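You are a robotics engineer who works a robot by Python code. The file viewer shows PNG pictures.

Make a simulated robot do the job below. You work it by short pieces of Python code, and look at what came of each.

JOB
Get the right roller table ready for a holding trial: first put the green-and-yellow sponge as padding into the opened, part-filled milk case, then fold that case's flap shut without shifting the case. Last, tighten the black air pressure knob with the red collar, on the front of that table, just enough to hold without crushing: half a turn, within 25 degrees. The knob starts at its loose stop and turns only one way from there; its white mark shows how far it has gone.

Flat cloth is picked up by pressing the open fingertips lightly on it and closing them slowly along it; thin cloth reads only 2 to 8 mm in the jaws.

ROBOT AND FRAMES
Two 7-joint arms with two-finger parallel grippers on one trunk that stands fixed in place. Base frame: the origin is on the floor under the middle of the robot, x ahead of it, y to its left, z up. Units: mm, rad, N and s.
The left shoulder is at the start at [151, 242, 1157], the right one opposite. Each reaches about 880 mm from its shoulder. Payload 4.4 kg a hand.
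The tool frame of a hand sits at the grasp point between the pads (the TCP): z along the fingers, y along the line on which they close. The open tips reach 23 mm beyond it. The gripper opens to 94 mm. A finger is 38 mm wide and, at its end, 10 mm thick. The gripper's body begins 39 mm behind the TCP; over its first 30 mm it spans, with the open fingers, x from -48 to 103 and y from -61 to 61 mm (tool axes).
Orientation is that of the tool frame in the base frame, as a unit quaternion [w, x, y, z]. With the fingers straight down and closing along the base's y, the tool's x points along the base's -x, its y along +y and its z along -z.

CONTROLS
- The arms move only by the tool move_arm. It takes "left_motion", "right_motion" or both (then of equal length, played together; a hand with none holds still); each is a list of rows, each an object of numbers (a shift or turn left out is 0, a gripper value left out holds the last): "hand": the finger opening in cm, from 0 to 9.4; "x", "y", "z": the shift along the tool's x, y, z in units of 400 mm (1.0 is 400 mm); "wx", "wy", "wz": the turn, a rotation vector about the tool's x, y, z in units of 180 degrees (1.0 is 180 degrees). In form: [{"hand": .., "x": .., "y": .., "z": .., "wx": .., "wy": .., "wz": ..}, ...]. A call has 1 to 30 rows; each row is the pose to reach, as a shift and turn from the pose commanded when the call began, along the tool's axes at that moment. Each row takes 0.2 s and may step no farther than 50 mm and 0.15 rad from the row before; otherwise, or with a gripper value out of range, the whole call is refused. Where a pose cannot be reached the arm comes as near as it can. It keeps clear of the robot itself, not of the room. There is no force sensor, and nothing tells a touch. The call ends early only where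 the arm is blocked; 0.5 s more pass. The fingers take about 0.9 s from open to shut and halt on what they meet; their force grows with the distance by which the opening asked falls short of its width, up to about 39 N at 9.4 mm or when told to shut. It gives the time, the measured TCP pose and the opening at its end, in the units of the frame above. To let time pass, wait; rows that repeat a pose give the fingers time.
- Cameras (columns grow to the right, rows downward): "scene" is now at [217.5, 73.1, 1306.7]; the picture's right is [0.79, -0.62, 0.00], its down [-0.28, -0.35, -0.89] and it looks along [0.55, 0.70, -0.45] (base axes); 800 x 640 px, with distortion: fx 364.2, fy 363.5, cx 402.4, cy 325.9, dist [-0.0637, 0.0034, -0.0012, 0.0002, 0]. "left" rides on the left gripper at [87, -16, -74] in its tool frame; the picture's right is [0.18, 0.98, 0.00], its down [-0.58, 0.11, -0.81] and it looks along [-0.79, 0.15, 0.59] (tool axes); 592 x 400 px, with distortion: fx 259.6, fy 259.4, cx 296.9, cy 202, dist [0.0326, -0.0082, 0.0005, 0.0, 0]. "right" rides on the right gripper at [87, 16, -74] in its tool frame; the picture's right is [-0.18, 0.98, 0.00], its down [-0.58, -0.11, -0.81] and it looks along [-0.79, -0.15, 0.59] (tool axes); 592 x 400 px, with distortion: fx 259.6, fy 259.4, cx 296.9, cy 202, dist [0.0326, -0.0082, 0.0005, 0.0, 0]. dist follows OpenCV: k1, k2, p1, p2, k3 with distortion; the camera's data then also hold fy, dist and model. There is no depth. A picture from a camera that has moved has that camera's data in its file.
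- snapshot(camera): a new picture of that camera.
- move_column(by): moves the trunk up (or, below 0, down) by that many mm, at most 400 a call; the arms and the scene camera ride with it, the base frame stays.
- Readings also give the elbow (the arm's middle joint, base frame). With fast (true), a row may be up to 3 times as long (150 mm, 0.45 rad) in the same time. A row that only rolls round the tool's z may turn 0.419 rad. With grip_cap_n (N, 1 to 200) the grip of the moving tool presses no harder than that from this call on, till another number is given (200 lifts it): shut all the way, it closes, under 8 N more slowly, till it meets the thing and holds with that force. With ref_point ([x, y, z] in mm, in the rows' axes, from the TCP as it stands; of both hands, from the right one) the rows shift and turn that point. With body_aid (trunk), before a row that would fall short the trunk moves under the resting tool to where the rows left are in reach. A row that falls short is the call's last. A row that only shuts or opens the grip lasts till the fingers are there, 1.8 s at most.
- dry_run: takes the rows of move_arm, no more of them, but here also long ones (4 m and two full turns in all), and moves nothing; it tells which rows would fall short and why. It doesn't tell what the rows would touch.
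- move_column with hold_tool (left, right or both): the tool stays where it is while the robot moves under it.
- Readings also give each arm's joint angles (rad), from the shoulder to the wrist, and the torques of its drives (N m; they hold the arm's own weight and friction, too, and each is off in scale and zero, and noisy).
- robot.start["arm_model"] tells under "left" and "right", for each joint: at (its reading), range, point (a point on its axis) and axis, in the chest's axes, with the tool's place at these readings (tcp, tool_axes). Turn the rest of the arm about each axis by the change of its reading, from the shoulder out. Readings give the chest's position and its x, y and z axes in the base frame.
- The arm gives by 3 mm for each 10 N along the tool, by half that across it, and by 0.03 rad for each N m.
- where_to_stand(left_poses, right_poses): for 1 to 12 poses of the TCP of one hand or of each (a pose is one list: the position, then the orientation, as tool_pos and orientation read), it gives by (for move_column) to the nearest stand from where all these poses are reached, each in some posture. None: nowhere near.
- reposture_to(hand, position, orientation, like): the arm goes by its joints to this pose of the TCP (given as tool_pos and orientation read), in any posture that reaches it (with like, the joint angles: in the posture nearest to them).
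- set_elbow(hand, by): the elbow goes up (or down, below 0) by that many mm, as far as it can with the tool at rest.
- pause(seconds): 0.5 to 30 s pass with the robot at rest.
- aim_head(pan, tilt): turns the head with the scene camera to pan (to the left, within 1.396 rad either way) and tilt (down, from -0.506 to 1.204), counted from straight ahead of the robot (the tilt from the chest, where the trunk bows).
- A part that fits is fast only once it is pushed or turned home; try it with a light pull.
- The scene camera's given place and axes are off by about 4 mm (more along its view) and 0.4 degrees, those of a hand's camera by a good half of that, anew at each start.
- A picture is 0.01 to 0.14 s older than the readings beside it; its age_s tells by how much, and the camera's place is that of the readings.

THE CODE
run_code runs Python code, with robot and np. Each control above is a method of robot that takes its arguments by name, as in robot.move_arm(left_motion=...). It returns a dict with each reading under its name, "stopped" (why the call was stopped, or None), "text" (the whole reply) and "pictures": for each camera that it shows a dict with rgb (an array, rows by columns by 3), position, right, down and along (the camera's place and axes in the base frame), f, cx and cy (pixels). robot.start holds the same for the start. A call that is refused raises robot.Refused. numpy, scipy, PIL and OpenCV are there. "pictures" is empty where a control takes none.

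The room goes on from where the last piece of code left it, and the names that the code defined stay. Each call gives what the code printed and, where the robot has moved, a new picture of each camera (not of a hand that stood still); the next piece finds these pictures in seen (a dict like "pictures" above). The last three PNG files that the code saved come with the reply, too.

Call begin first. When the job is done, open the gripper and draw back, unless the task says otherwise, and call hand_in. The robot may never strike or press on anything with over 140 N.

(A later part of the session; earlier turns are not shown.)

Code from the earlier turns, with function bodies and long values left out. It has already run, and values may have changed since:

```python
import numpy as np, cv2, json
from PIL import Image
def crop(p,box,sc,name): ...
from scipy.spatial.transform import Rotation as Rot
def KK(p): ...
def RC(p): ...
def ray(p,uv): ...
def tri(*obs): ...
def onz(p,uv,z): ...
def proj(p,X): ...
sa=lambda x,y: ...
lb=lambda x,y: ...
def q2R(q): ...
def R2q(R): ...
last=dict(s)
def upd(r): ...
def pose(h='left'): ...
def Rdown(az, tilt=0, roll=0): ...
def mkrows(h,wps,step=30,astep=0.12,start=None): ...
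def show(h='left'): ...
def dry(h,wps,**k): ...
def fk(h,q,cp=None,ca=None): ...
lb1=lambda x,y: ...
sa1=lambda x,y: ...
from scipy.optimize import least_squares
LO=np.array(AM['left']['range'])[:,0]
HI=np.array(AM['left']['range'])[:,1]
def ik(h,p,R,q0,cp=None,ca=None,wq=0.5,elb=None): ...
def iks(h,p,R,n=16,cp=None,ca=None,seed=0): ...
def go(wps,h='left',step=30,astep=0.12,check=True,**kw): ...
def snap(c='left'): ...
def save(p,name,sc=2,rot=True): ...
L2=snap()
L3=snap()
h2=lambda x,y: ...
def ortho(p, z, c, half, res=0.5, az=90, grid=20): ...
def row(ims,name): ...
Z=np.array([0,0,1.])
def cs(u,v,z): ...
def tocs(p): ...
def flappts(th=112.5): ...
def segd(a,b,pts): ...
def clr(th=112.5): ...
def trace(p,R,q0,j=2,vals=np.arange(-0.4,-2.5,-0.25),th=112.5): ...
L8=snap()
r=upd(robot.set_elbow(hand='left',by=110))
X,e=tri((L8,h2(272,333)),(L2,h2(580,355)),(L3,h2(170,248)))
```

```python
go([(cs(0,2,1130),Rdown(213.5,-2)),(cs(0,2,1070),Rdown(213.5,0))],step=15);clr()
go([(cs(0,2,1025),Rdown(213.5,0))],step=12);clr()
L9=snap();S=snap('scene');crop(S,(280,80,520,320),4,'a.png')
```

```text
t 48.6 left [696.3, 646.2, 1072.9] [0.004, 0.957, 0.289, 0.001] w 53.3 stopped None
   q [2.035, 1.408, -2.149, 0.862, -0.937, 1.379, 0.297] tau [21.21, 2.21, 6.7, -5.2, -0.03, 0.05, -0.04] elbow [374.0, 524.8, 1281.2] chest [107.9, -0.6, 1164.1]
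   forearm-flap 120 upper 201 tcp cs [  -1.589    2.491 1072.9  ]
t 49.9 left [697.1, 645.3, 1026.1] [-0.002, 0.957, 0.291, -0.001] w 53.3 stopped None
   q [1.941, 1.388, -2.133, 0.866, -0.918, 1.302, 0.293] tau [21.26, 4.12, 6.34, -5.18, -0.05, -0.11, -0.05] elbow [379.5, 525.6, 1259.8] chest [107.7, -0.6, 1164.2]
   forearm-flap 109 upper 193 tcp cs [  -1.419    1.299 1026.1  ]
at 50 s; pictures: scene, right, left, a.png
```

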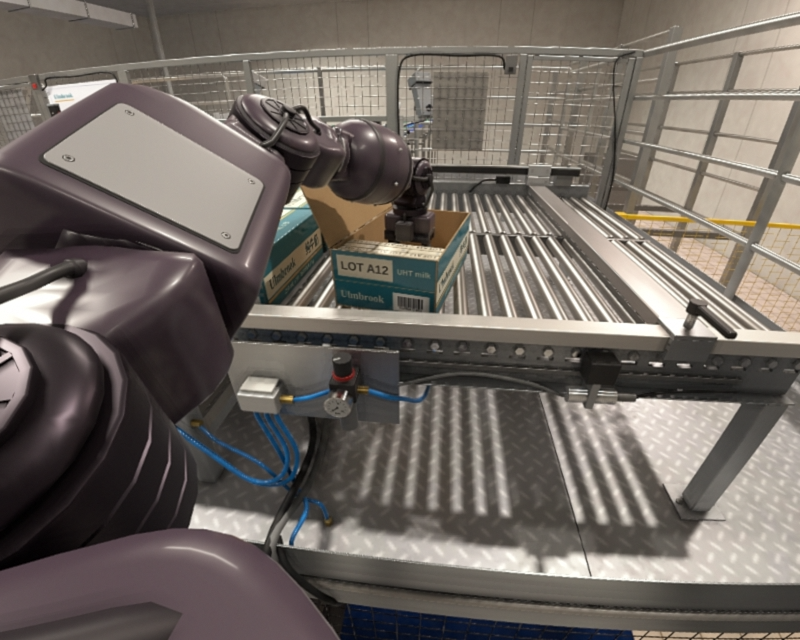

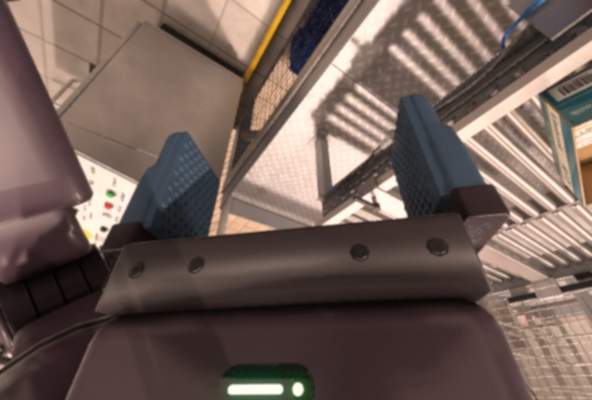

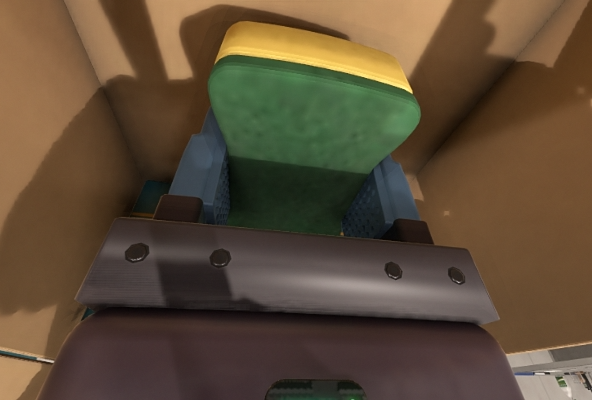

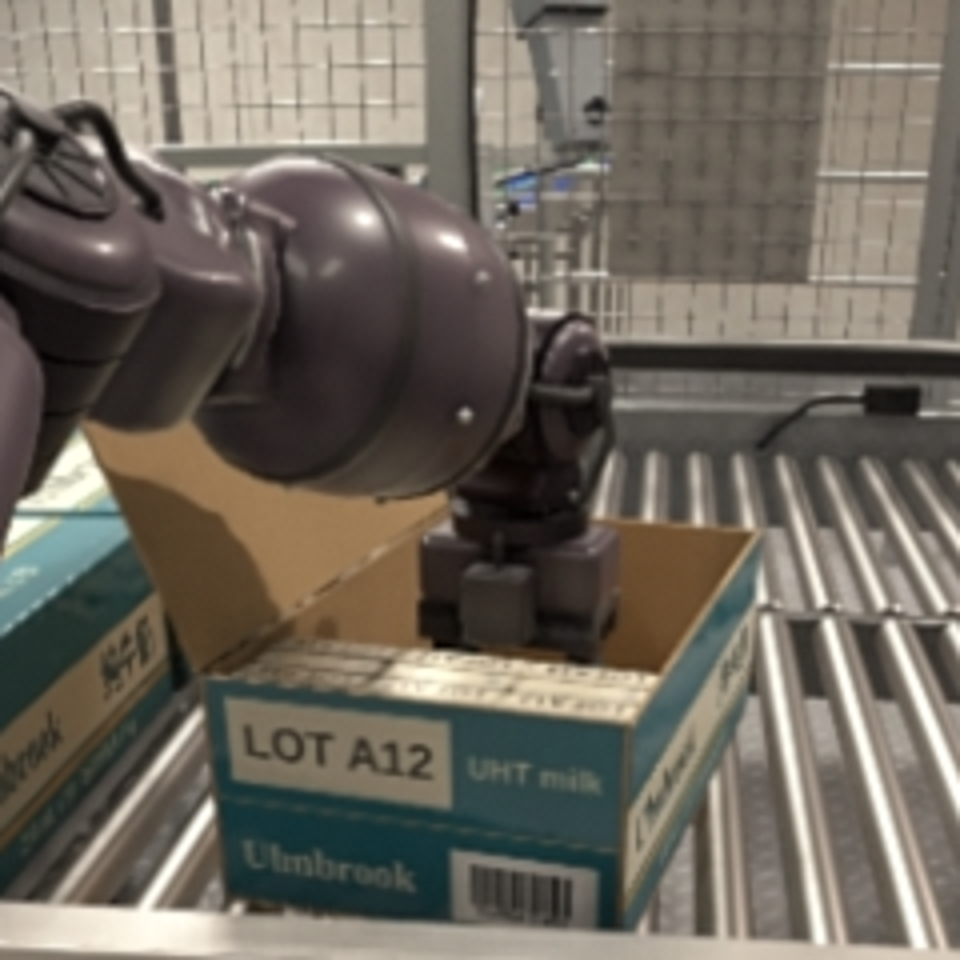

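```python
X,e=tri((L8,h2(348,203)),(L9,(146,180.5)));print(tocs(X),e)
go([(cs(0,2,1005),Rdown(213.5,0))],step=7);clr()
L10=snap();save(L10,'a.png')
```

```text
[-82.223 101.589 971.026] [0.8, 0.8]
t 51.1 left [696.6, 646.7, 1004.2] [-0.001, 0.959, 0.285, -0.001] w 53.3 stopped None
   q [1.894, 1.374, -2.121, 0.86, -0.906, 1.265, 0.278] tau [20.84, 5.51, 6.36, -4.83, -0.14, -0.12, -0.07] elbow [386.0, 525.6, 1251.7] chest [107.9, -0.6, 1164.1]
   forearm-flap 104 upper 189 tcp cs [  -1.063    2.742 1004.2  ]
at 51 s; pictures: scene, left, a.png
```

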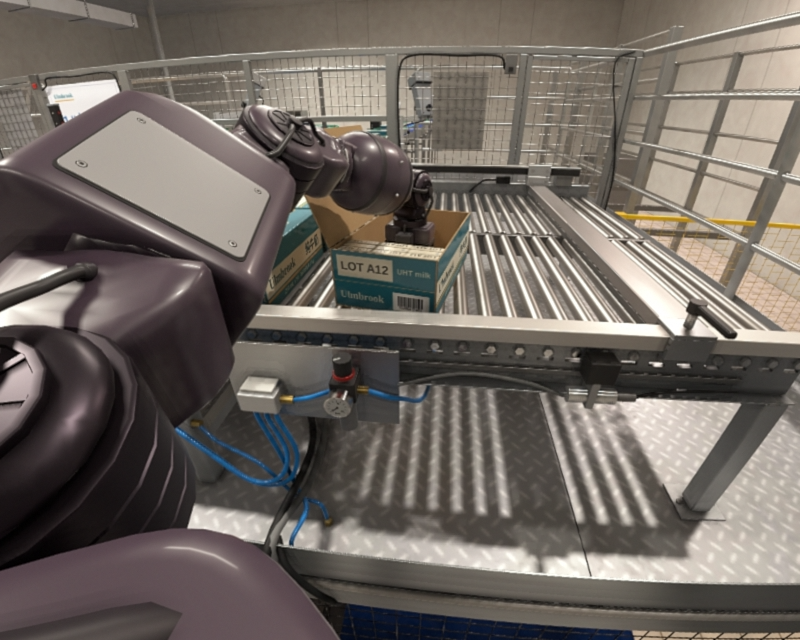

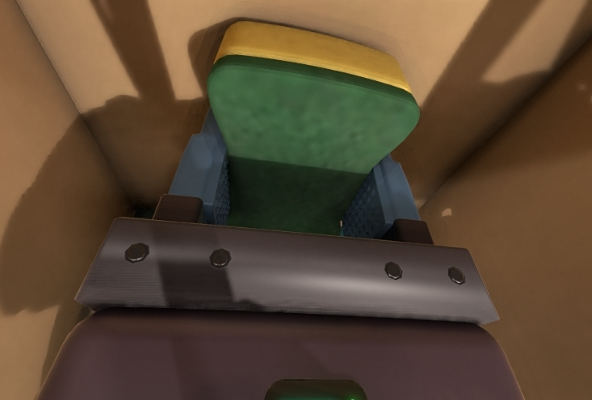

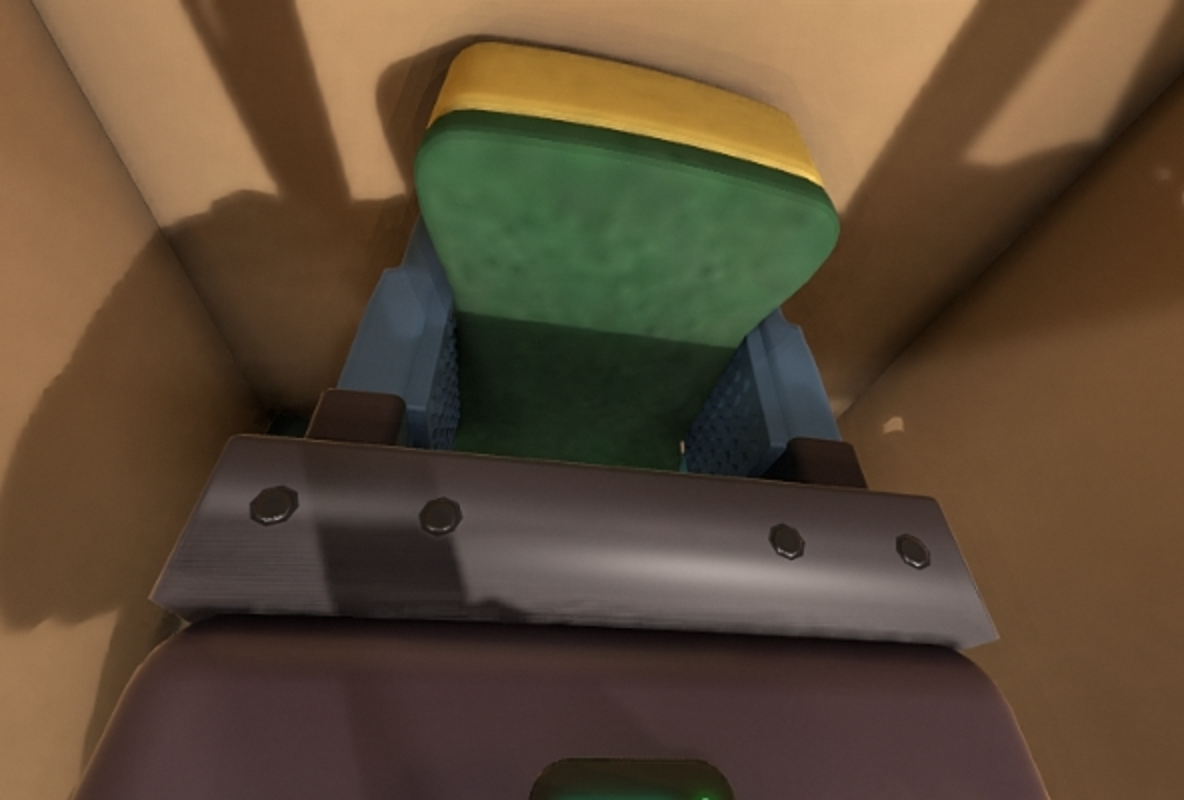

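```python
r=upd(robot.move_arm(left_motion=[{'z':3/400}]));show()
r=upd(robot.move_arm(left_motion=[{'hand':8.6}]*2));show()
go([(cs(0,2,1060),Rdown(213.5,0))],step=15);clr()
go([(cs(0,0,1125),Rdown(213.5,-2)),(cs(-5,-8,1160),Rdown(213.5,-5))],step=20);clr()
L11=snap();save(L11,'a.png')
```

```text
t 51.5 left [697.3, 647.3, 1000.2] [-0.001, 0.959, 0.285, -0.001] w 53.3 stopped None
   q [1.887, 1.374, -2.121, 0.86, -0.904, 1.26, 0.278] tau [21.71, 6.35, 6.43, -4.96, -0.09, -0.01, 0.01] elbow [384.8, 526.5, 1250.1] chest [108.0, -0.5, 1164.1]
t 52.7 left [697.2, 647.2, 1000.4] [-0.001, 0.959, 0.285, -0.001] w 86.3 stopped None
   q [1.887, 1.372, -2.121, 0.86, -0.904, 1.26, 0.278] tau [21.13, 5.71, 6.25, -4.79, -0.11, -0.01, -0.04] elbow [384.8, 526.5, 1250.1] chest [107.8, -0.6, 1164.1]
t 54.0 left [697.1, 646.8, 1060.9] [0.0, 0.957, 0.29, 0.0] w 86.3 stopped None
   q [2.035, 1.4, -2.175, 0.859, -0.92, 1.36, 0.29] tau [20.21, 2.45, 6.72, -5.09, 0.0, -0.02, -0.05] elbow [376.3, 520.0, 1280.0] chest [108.8, 0.7, 1161.7]
   forearm-flap 118 upper 198 tcp cs [  -0.591    2.55  1060.9  ]
t 55.6 left [699.6, 633.9, 1159.1] [-0.013, 0.957, 0.286, 0.043] w 86.3 stopped None
   q [2.238, 1.454, -2.152, 0.913, -1.056, 1.449, 0.358] tau [19.29, -2.27, 7.44, -4.26, -0.02, -0.12, -0.1] elbow [355.8, 523.9, 1314.6] chest [108.8, 0.5, 1161.8]
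   forearm-flap 144 upper 216 tcp cs [  -5.626   -9.587 1159.1  ]
at 56 s; pictures: scene, left, a.png
```

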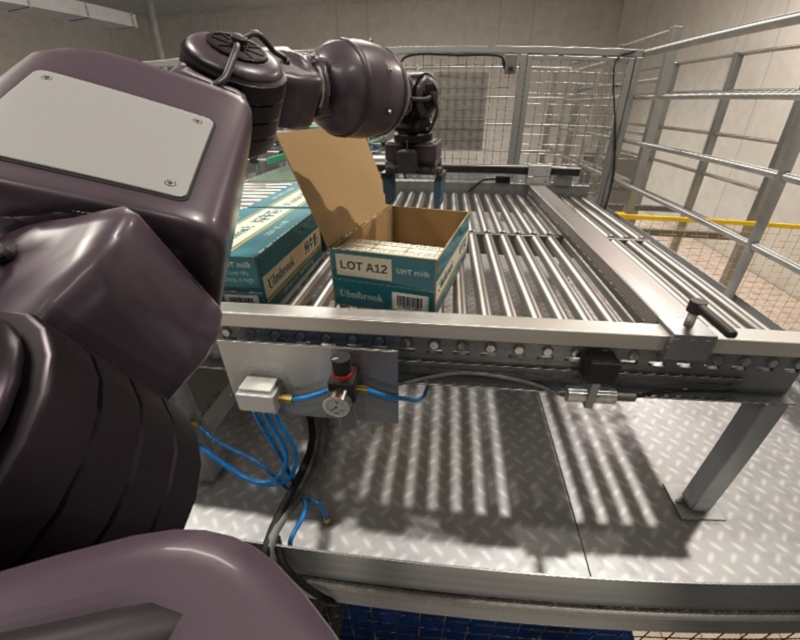

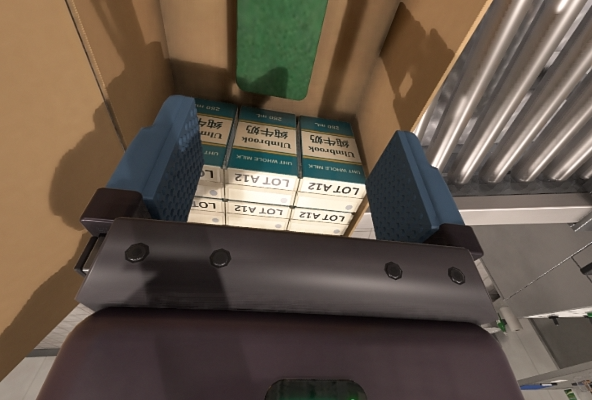

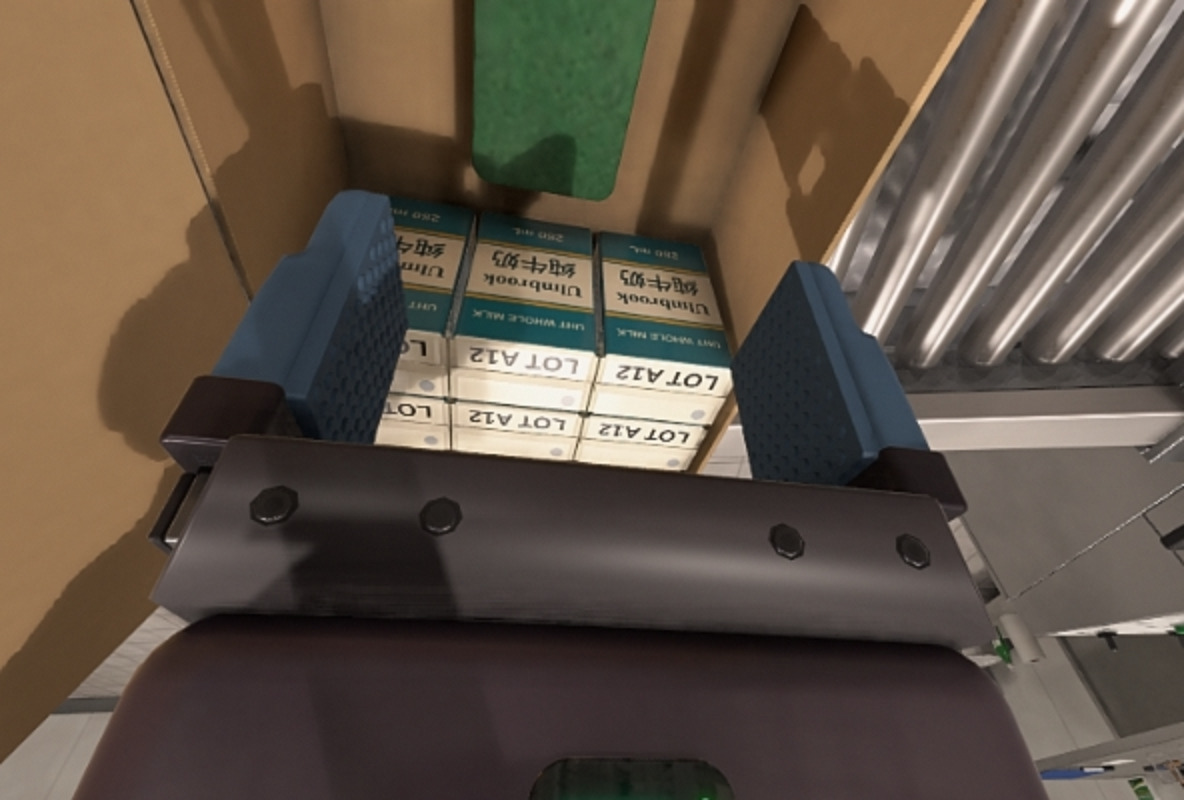

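```python
RF=Rdown(213.5,-12)
HV,HZ=101.,1084.
def arcpt(th,rad=165,u=-110,off=12):
    t=np.radians(th);v=HV-rad*np.cos(t);z=HZ+rad*np.sin(t)
    # fingertip centre sits outside the flap face
    tip=cs(u,v+off*min(1,np.sin(t)*3) if th<90 else v+off,z+3)
    return tip-RF[:,2]*23
w=[(cs(-100,-10,1250),RF),(cs(-120,20,1335),RF),(cs(-120,215,1335),RF),(cs(-115,212,1260),RF)]
dry('left',w,step=45)
dry('left',w+[(arcpt(t),RF) for t in (110,90,70,50,30,10,0)],step=70)
```

```text
every row is in reach
every row is in reach
at 56 s; pictures: scene
```

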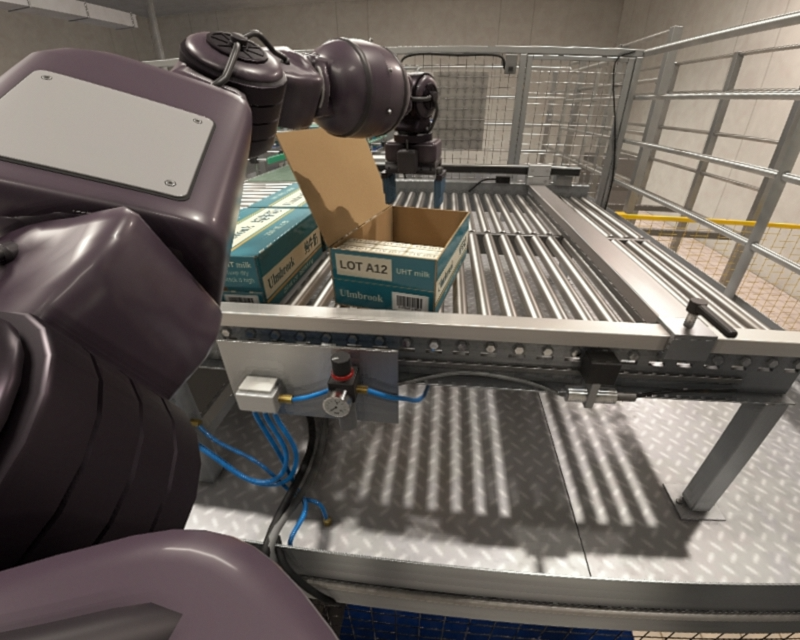

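```python
go([(cs(-100,-10,1250),RF,0),(cs(-120,20,1335),RF)],step=25,grip_cap_n=20);clr()
go([(cs(-120,215,1335),RF)],step=25);clr()
L12=snap();save(L12,'a.png');S=snap('scene');crop(S,(200,20,500,320),3,'b.png')
```

```text
t 58.7 left [585.6, 597.9, 1336.8] [-0.03, 0.952, 0.287, 0.102] w 16.5 stopped None
   q [2.655, 1.724, -1.962, 1.278, -1.396, 1.815, 0.586] tau [12.01, -11.82, 8.89, -1.79, -0.1, -0.14, -0.08] elbow [244.7, 562.7, 1345.1] chest [105.6, 0.1, 1165.6]
   forearm-flap 211 upper 274 tcp cs [-120.559   23.314 1336.8  ]
t 61.8 left [483.1, 759.5, 1332.5] [-0.03, 0.952, 0.288, 0.101] w 0.1 stopped None
   q [2.641, 1.89, -1.841, 0.99, -1.628, 1.918, 0.129] tau [8.49, -15.49, 8.05, 1.37, -0.1, -0.17, -0.05] elbow [203.5, 585.7, 1308.7] chest [107.0, 0.3, 1165.9]
   forearm-flap 189 upper 292 tcp cs [-116.839  214.643 1332.5  ]
at 62 s; pictures: scene, left, a.png, b.png
```

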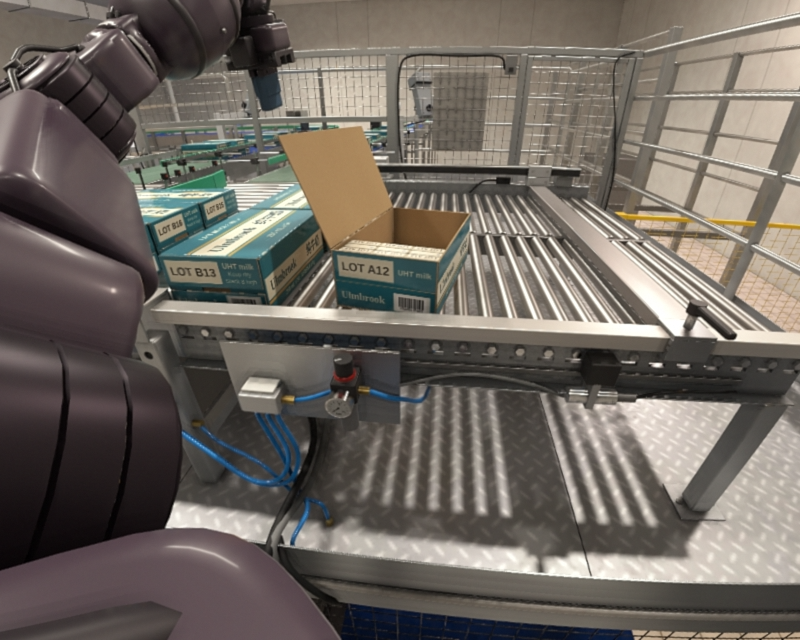

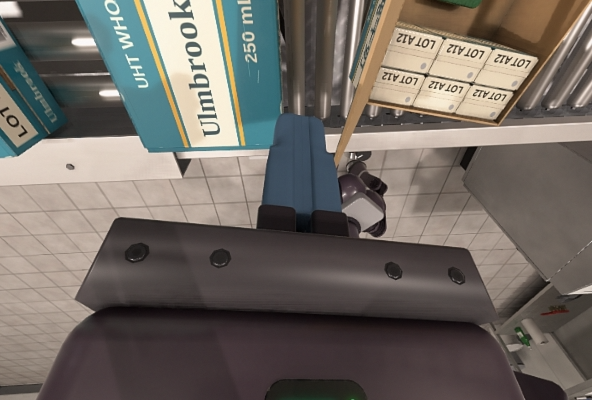

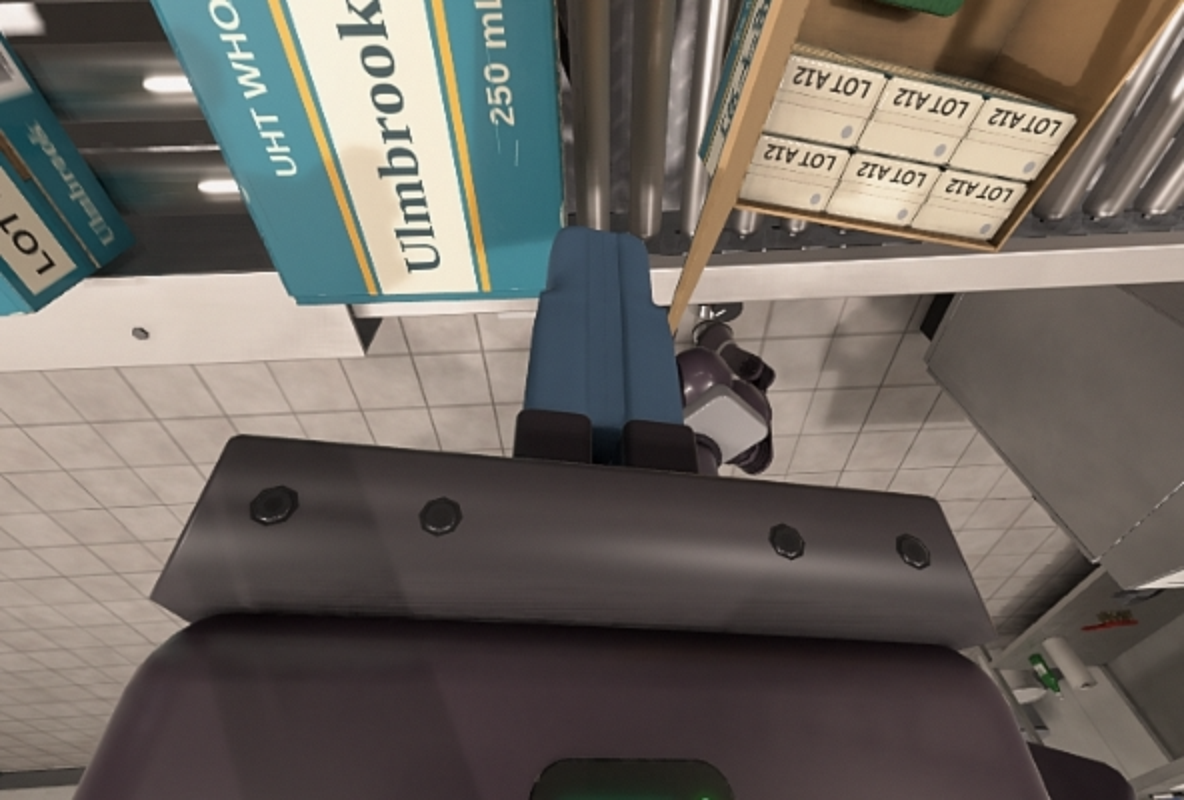

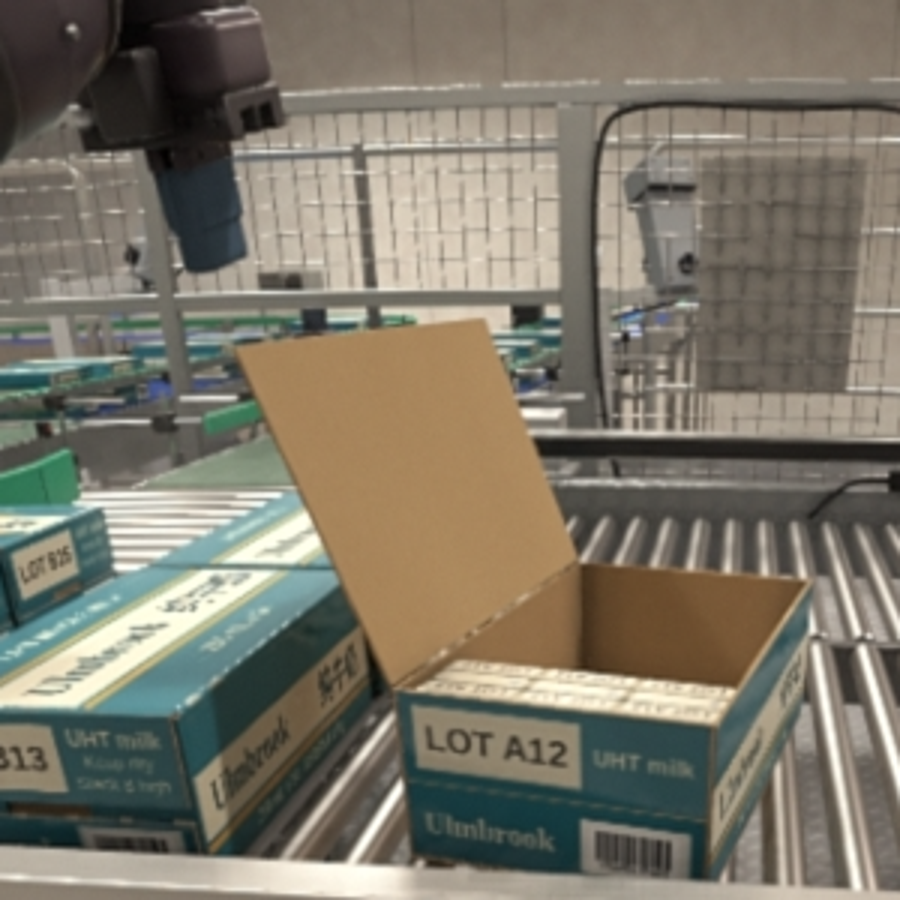

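```python
for uv in [(775,0),(700,230),(673,325)]: print(tocs(onz(L12,h2(*uv),1269)))
print('NR',tocs(onz(L12,h2(998,249),1084)))
go([(cs(-115,212,1260),RF)],step=20);clr()
print([tocs(arcpt(t)) for t in (112,100,90,80)])
go([(arcpt(t),RF) for t in (114,110,106,102,98,94,90,85,80,75,70)],step=15);clr(70)
L13=snap();save(L13,'a.png');S=snap('scene');crop(S,(200,20,500,320),3,'b.png')
```

```text
[ -51.234  179.488 1269.   ]
[-107.581  179.319 1269.   ]
[-142.428  177.854 1269.   ]
NR [-158.256  -94.621 1084.   ]
t 63.0 left [485.6, 757.4, 1261.2] [-0.028, 0.953, 0.286, 0.099] w 0.1 stopped None
   q [2.531, 1.998, -1.885, 1.171, -1.552, 1.778, 0.209] tau [6.71, -13.28, 9.16, 0.31, -0.03, -0.27, -0.05] elbow [174.6, 598.6, 1279.8] chest [106.8, 0.2, 1166.0]
   forearm-flap 140 upper 312 tcp cs [-115.914  211.512 1261.2  ]
[array([-114.782,  174.81 , 1262.483]), array([-114.782,  141.652, 1271.991]), array([-114.782,  113.   , 1274.497]), array([-114.782,   84.348, 1271.991])]
t 65.9 left [572.4, 630.8, 1263.6] [-0.031, 0.952, 0.287, 0.101] w 0.1 stopped None
   q [2.438, 1.854, -1.845, 1.391, -1.436, 1.71, 0.565] tau [11.41, -8.76, 10.47, -1.32, -0.06, -0.26, -0.09] elbow [219.7, 584.8, 1308.4] chest [107.0, 0.2, 1165.9]
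   forearm-flap 146 upper 330 tcp cs [-113.407   58.034 1263.6  ]
at 66 s; pictures: scene, left, a.png, b.png
```

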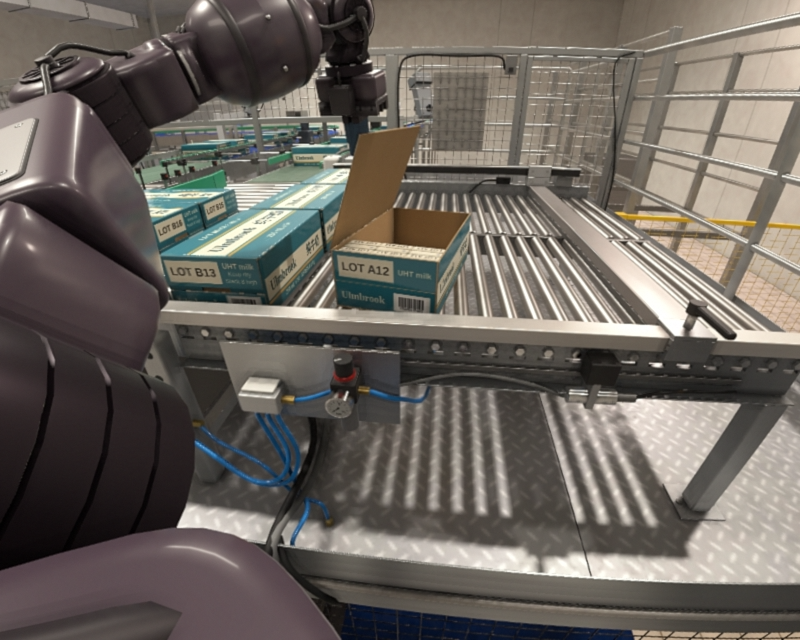

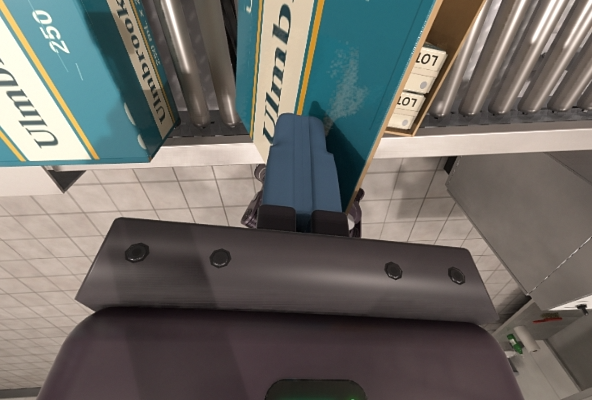

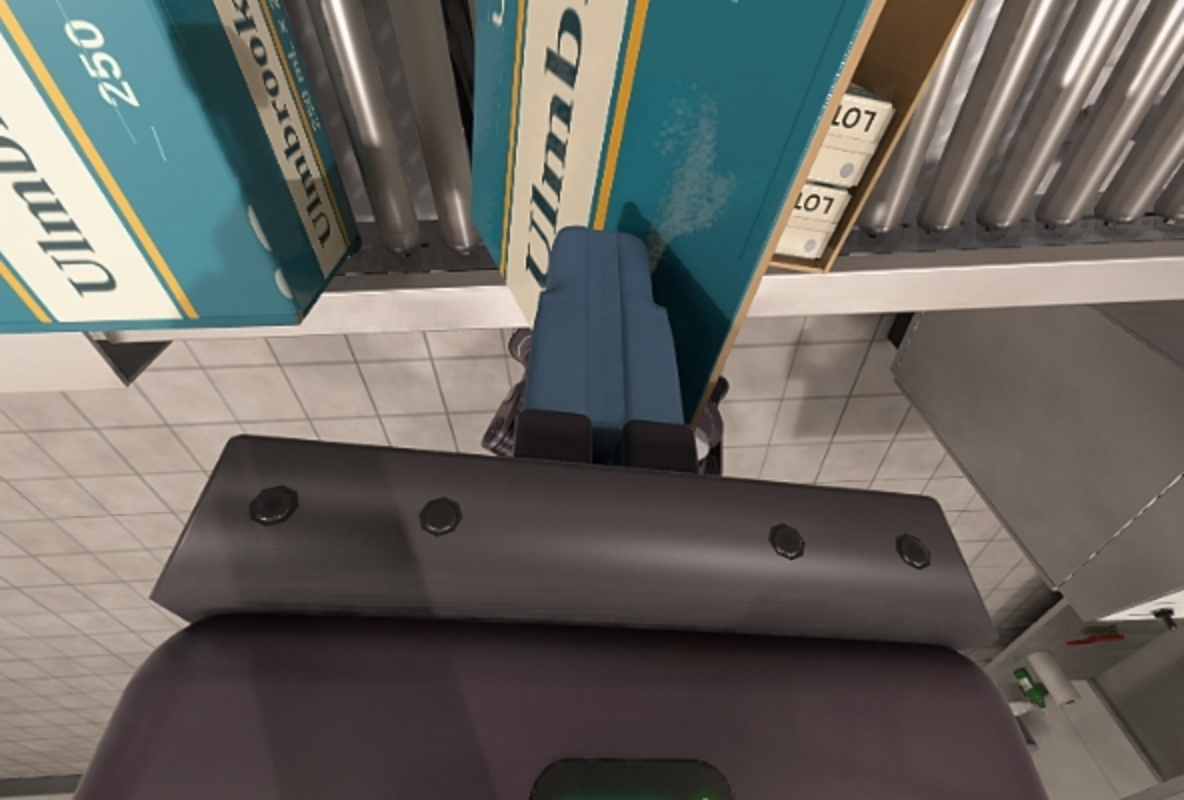

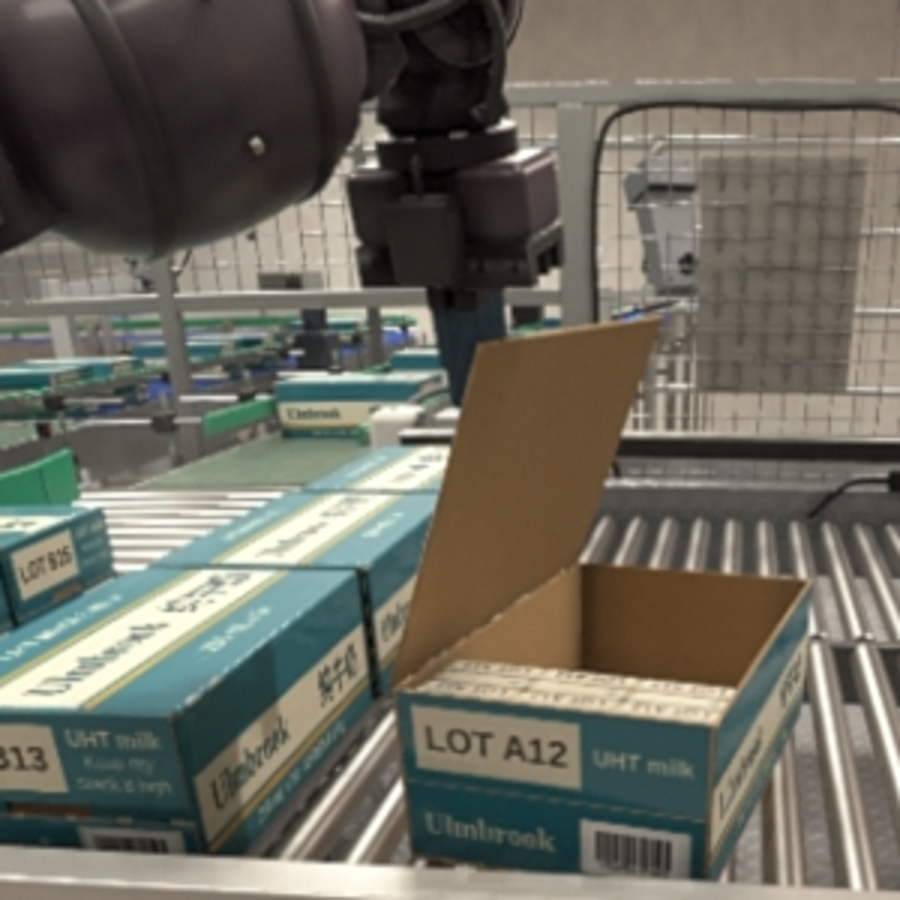

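```python
go([(arcpt(t),RF) for t in np.arange(66,5,-4)],step=15);clr(6)
L14=snap();save(L14,'a.png');S=snap('scene');crop(S,(280,140,520,340),4,'b.png')
```

```text
t 69.6 left [634.2, 528.8, 1126.2] [-0.029, 0.953, 0.286, 0.098] w 0.1 stopped None
   q [2.269, 1.723, -1.997, 1.625, -1.391, 1.339, 0.871] tau [14.74, -3.68, 10.81, -2.72, -0.16, -0.23, -0.03] elbow [267.6, 572.6, 1310.2] chest [107.1, 0.2, 1165.6]
   forearm-flap 184 upper 339 tcp cs [-118.171  -61.132 1126.2  ]
at 70 s; pictures: scene, left, a.png, b.png
```

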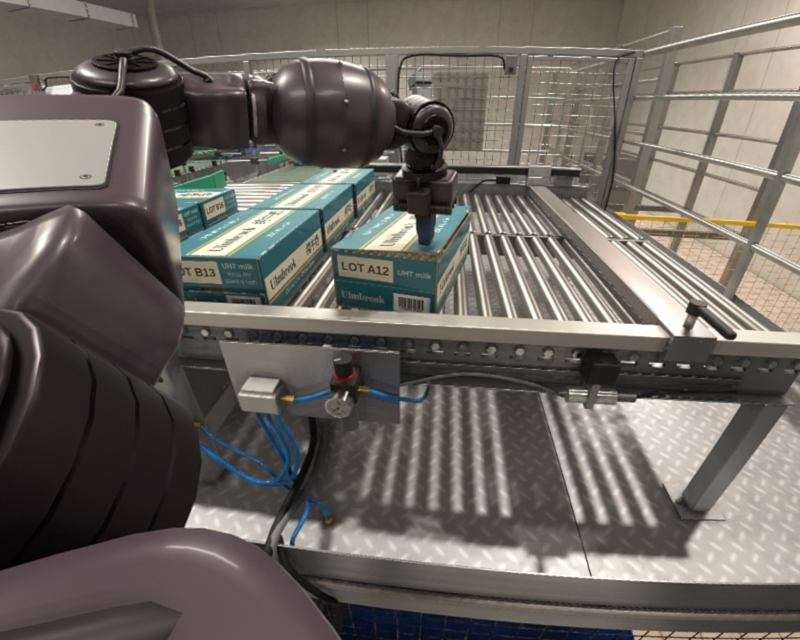

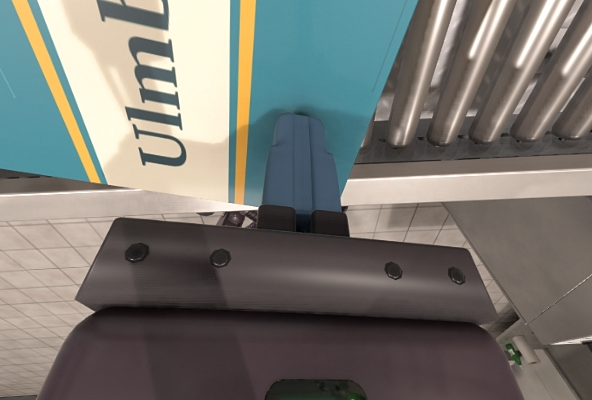

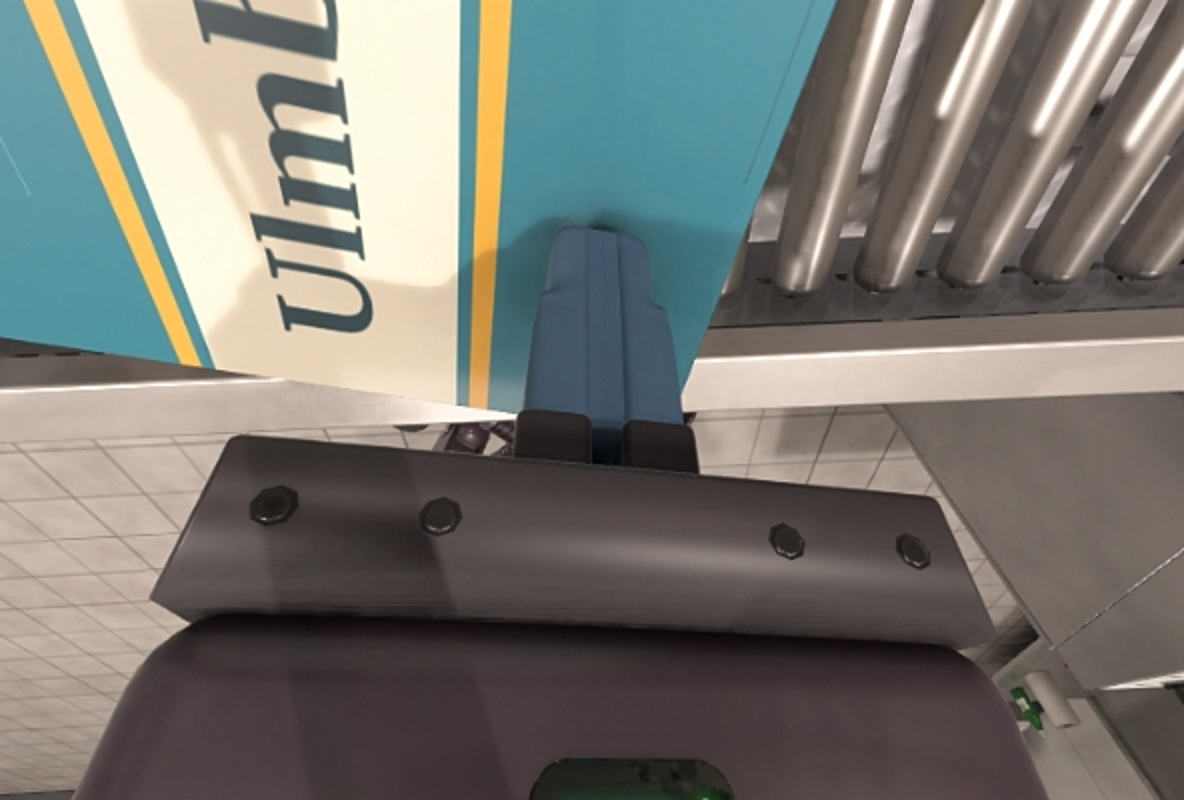

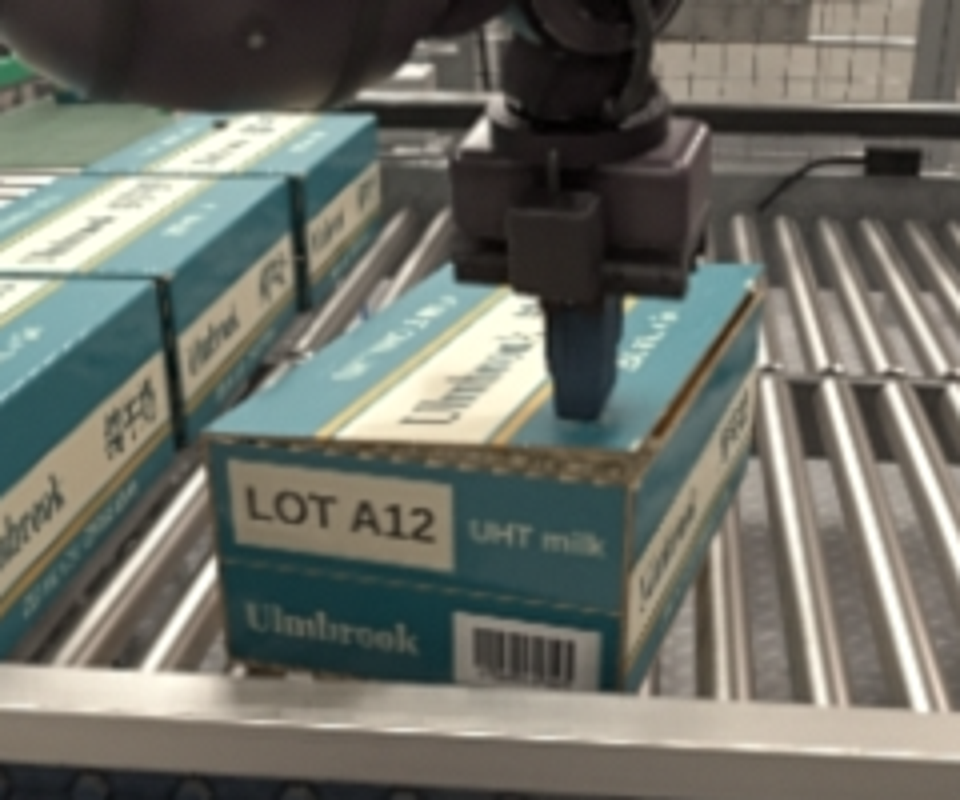

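```python
ims=[]
p0=cs(-117,-63,1126.2)
for dz in (7,11,14):
    go([(p0-dz*Z,RF)],step=4)
    S=snap('scene');ims.append(np.array(Image.fromarray(S['rgb']).crop((390,200,480,290)).resize((450,450),Image.BICUBIC)))
row(ims,'a.png')
```

```text
t 70.3 left [636.5, 530.1, 1119.9] [-0.032, 0.952, 0.287, 0.101] w 0.1 stopped None
   q [2.253, 1.717, -2.0, 1.625, -1.401, 1.316, 0.873] tau [14.95, -2.56, 10.53, -2.35, -0.32, -0.23, 0.01] elbow [268.9, 571.4, 1307.3] chest [107.1, 0.2, 1165.6]
t 71.0 left [635.6, 526.9, 1115.9] [-0.032, 0.952, 0.287, 0.101] w 0.1 stopped None
   q [2.25, 1.719, -1.998, 1.639, -1.407, 1.311, 0.888] tau [15.03, -2.44, 10.99, -2.36, -0.32, -0.18, -0.02] elbow [269.4, 568.2, 1306.6] chest [107.1, 0.2, 1165.6]
t 71.5 left [635.3, 527.3, 1115.4] [-0.029, 0.952, 0.287, 0.098] w 0.1 stopped None
   q [2.241, 1.714, -1.998, 1.63, -1.395, 1.307, 0.88] tau [12.27, -3.59, 8.52, -2.38, -0.12, -0.26, -0.06] elbow [268.8, 570.4, 1310.7] chest [105.7, -0.4, 1165.6]
at 72 s; pictures: scene, left, a.png
```

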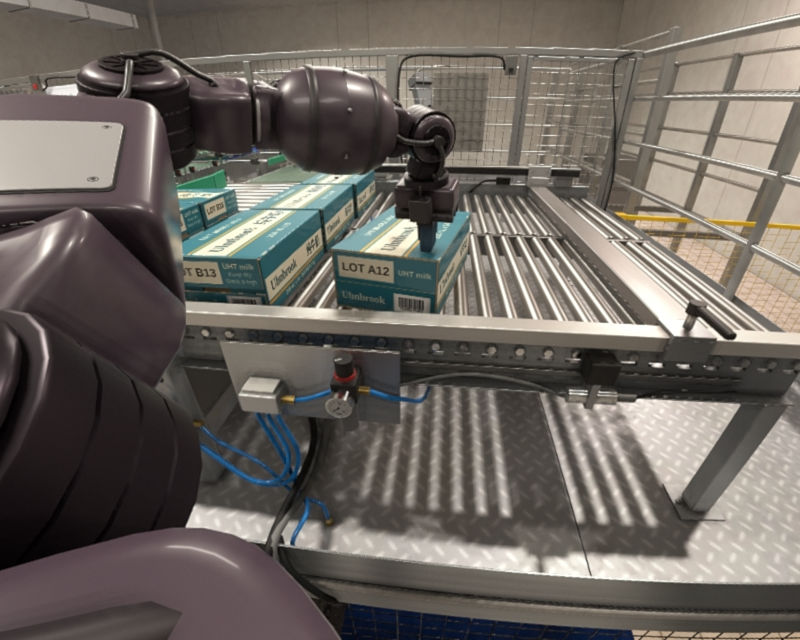

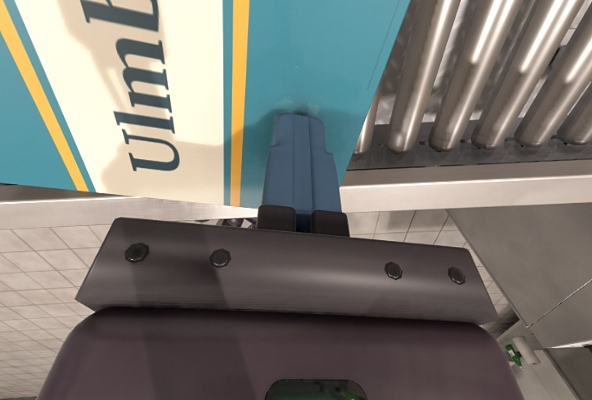

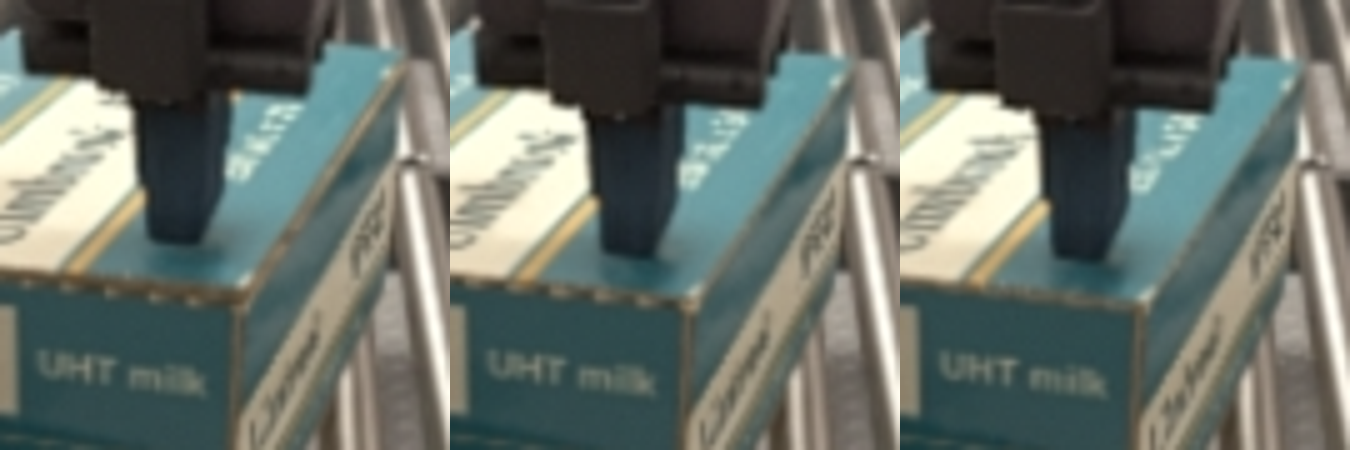

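```python
upd(robot.pause(seconds=1.0))
go([(cs(-117,-63,1150),RF),(cs(-140,-50,1210),RF)],step=15)
upd(robot.pause(seconds=3))
S=snap('scene');crop(S,(300,180,500,330),5,'a.png')
```

```text
t 74.6 left [610.4, 526.3, 1205.4] [-0.031, 0.953, 0.286, 0.101] w 0.1 stopped None
   q [2.436, 1.775, -1.955, 1.634, -1.388, 1.545, 0.86] tau [13.17, -6.53, 10.78, -1.99, -0.36, -0.2, -0.02] elbow [247.7, 575.5, 1315.5] chest [108.6, 0.4, 1164.2]
at 78 s; pictures: scene, left, a.png
```

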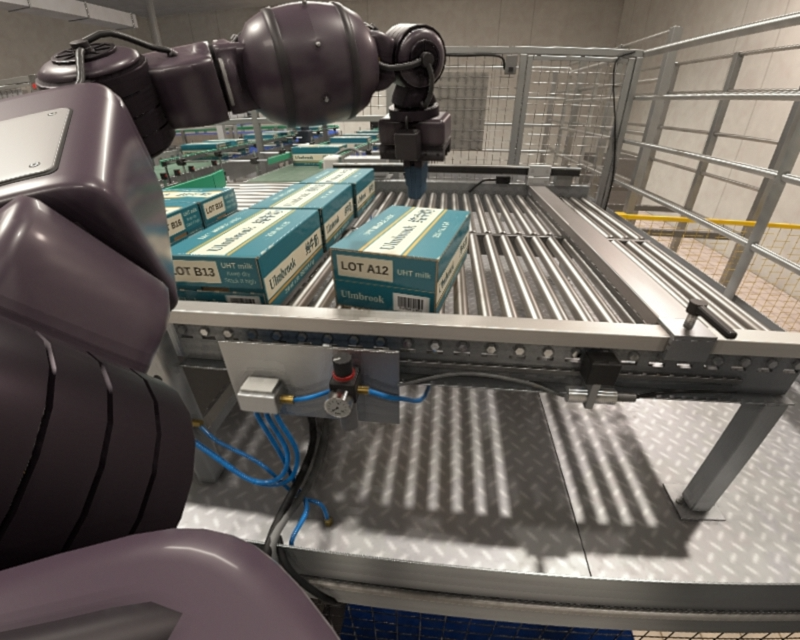

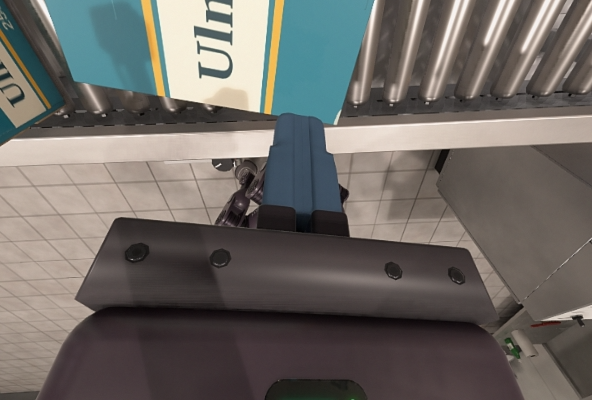

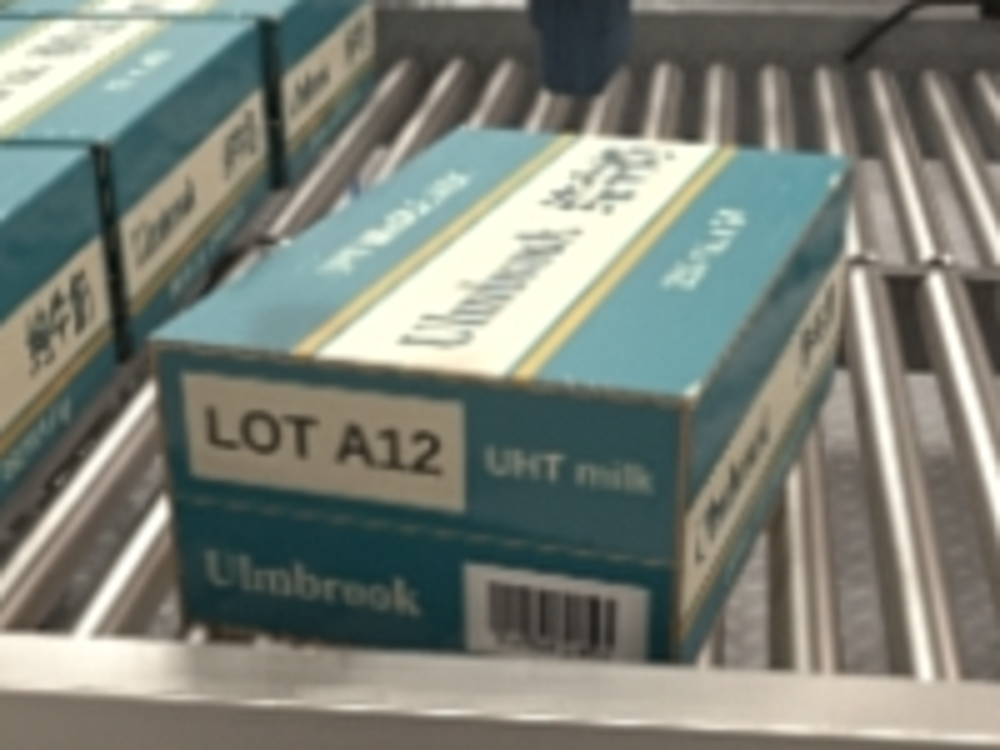

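```python
K=np.array([435,495,957.])
go([([480,440,1190],Rdown(170),94),([455,440,1130],Rdown(135))],step=25)
L15=snap();save(L15,'a.png')
go([([400,470,1110],Rdown(45))],step=25)
L16=snap();save(L16,'b.png')
```

```text
t 80.6 left [454.3, 440.1, 1130.2] [-0.002, 0.923, -0.384, 0.002] w 93.9 stopped None
   q [2.419, 2.084, -1.915, 2.213, -1.3, 1.641, -0.209] tau [7.24, -7.56, 9.96, -1.94, 0.03, 0.08, 0.04] elbow [150.8, 602.4, 1257.8] chest [109.3, 0.7, 1163.0]
t 83.8 left [402.2, 469.6, 1111.3] [-0.002, -0.381, 0.925, 0.0] w 93.9 stopped None
   q [2.459, 2.286, -1.95, 2.293, -1.363, 1.724, -1.868] tau [3.29, -8.93, 9.65, -0.91, 0.05, -0.01, -0.03] elbow [88.4, 601.6, 1214.9] chest [109.0, 0.4, 1162.6]
at 84 s; pictures: scene, left, a.png, b.png
```

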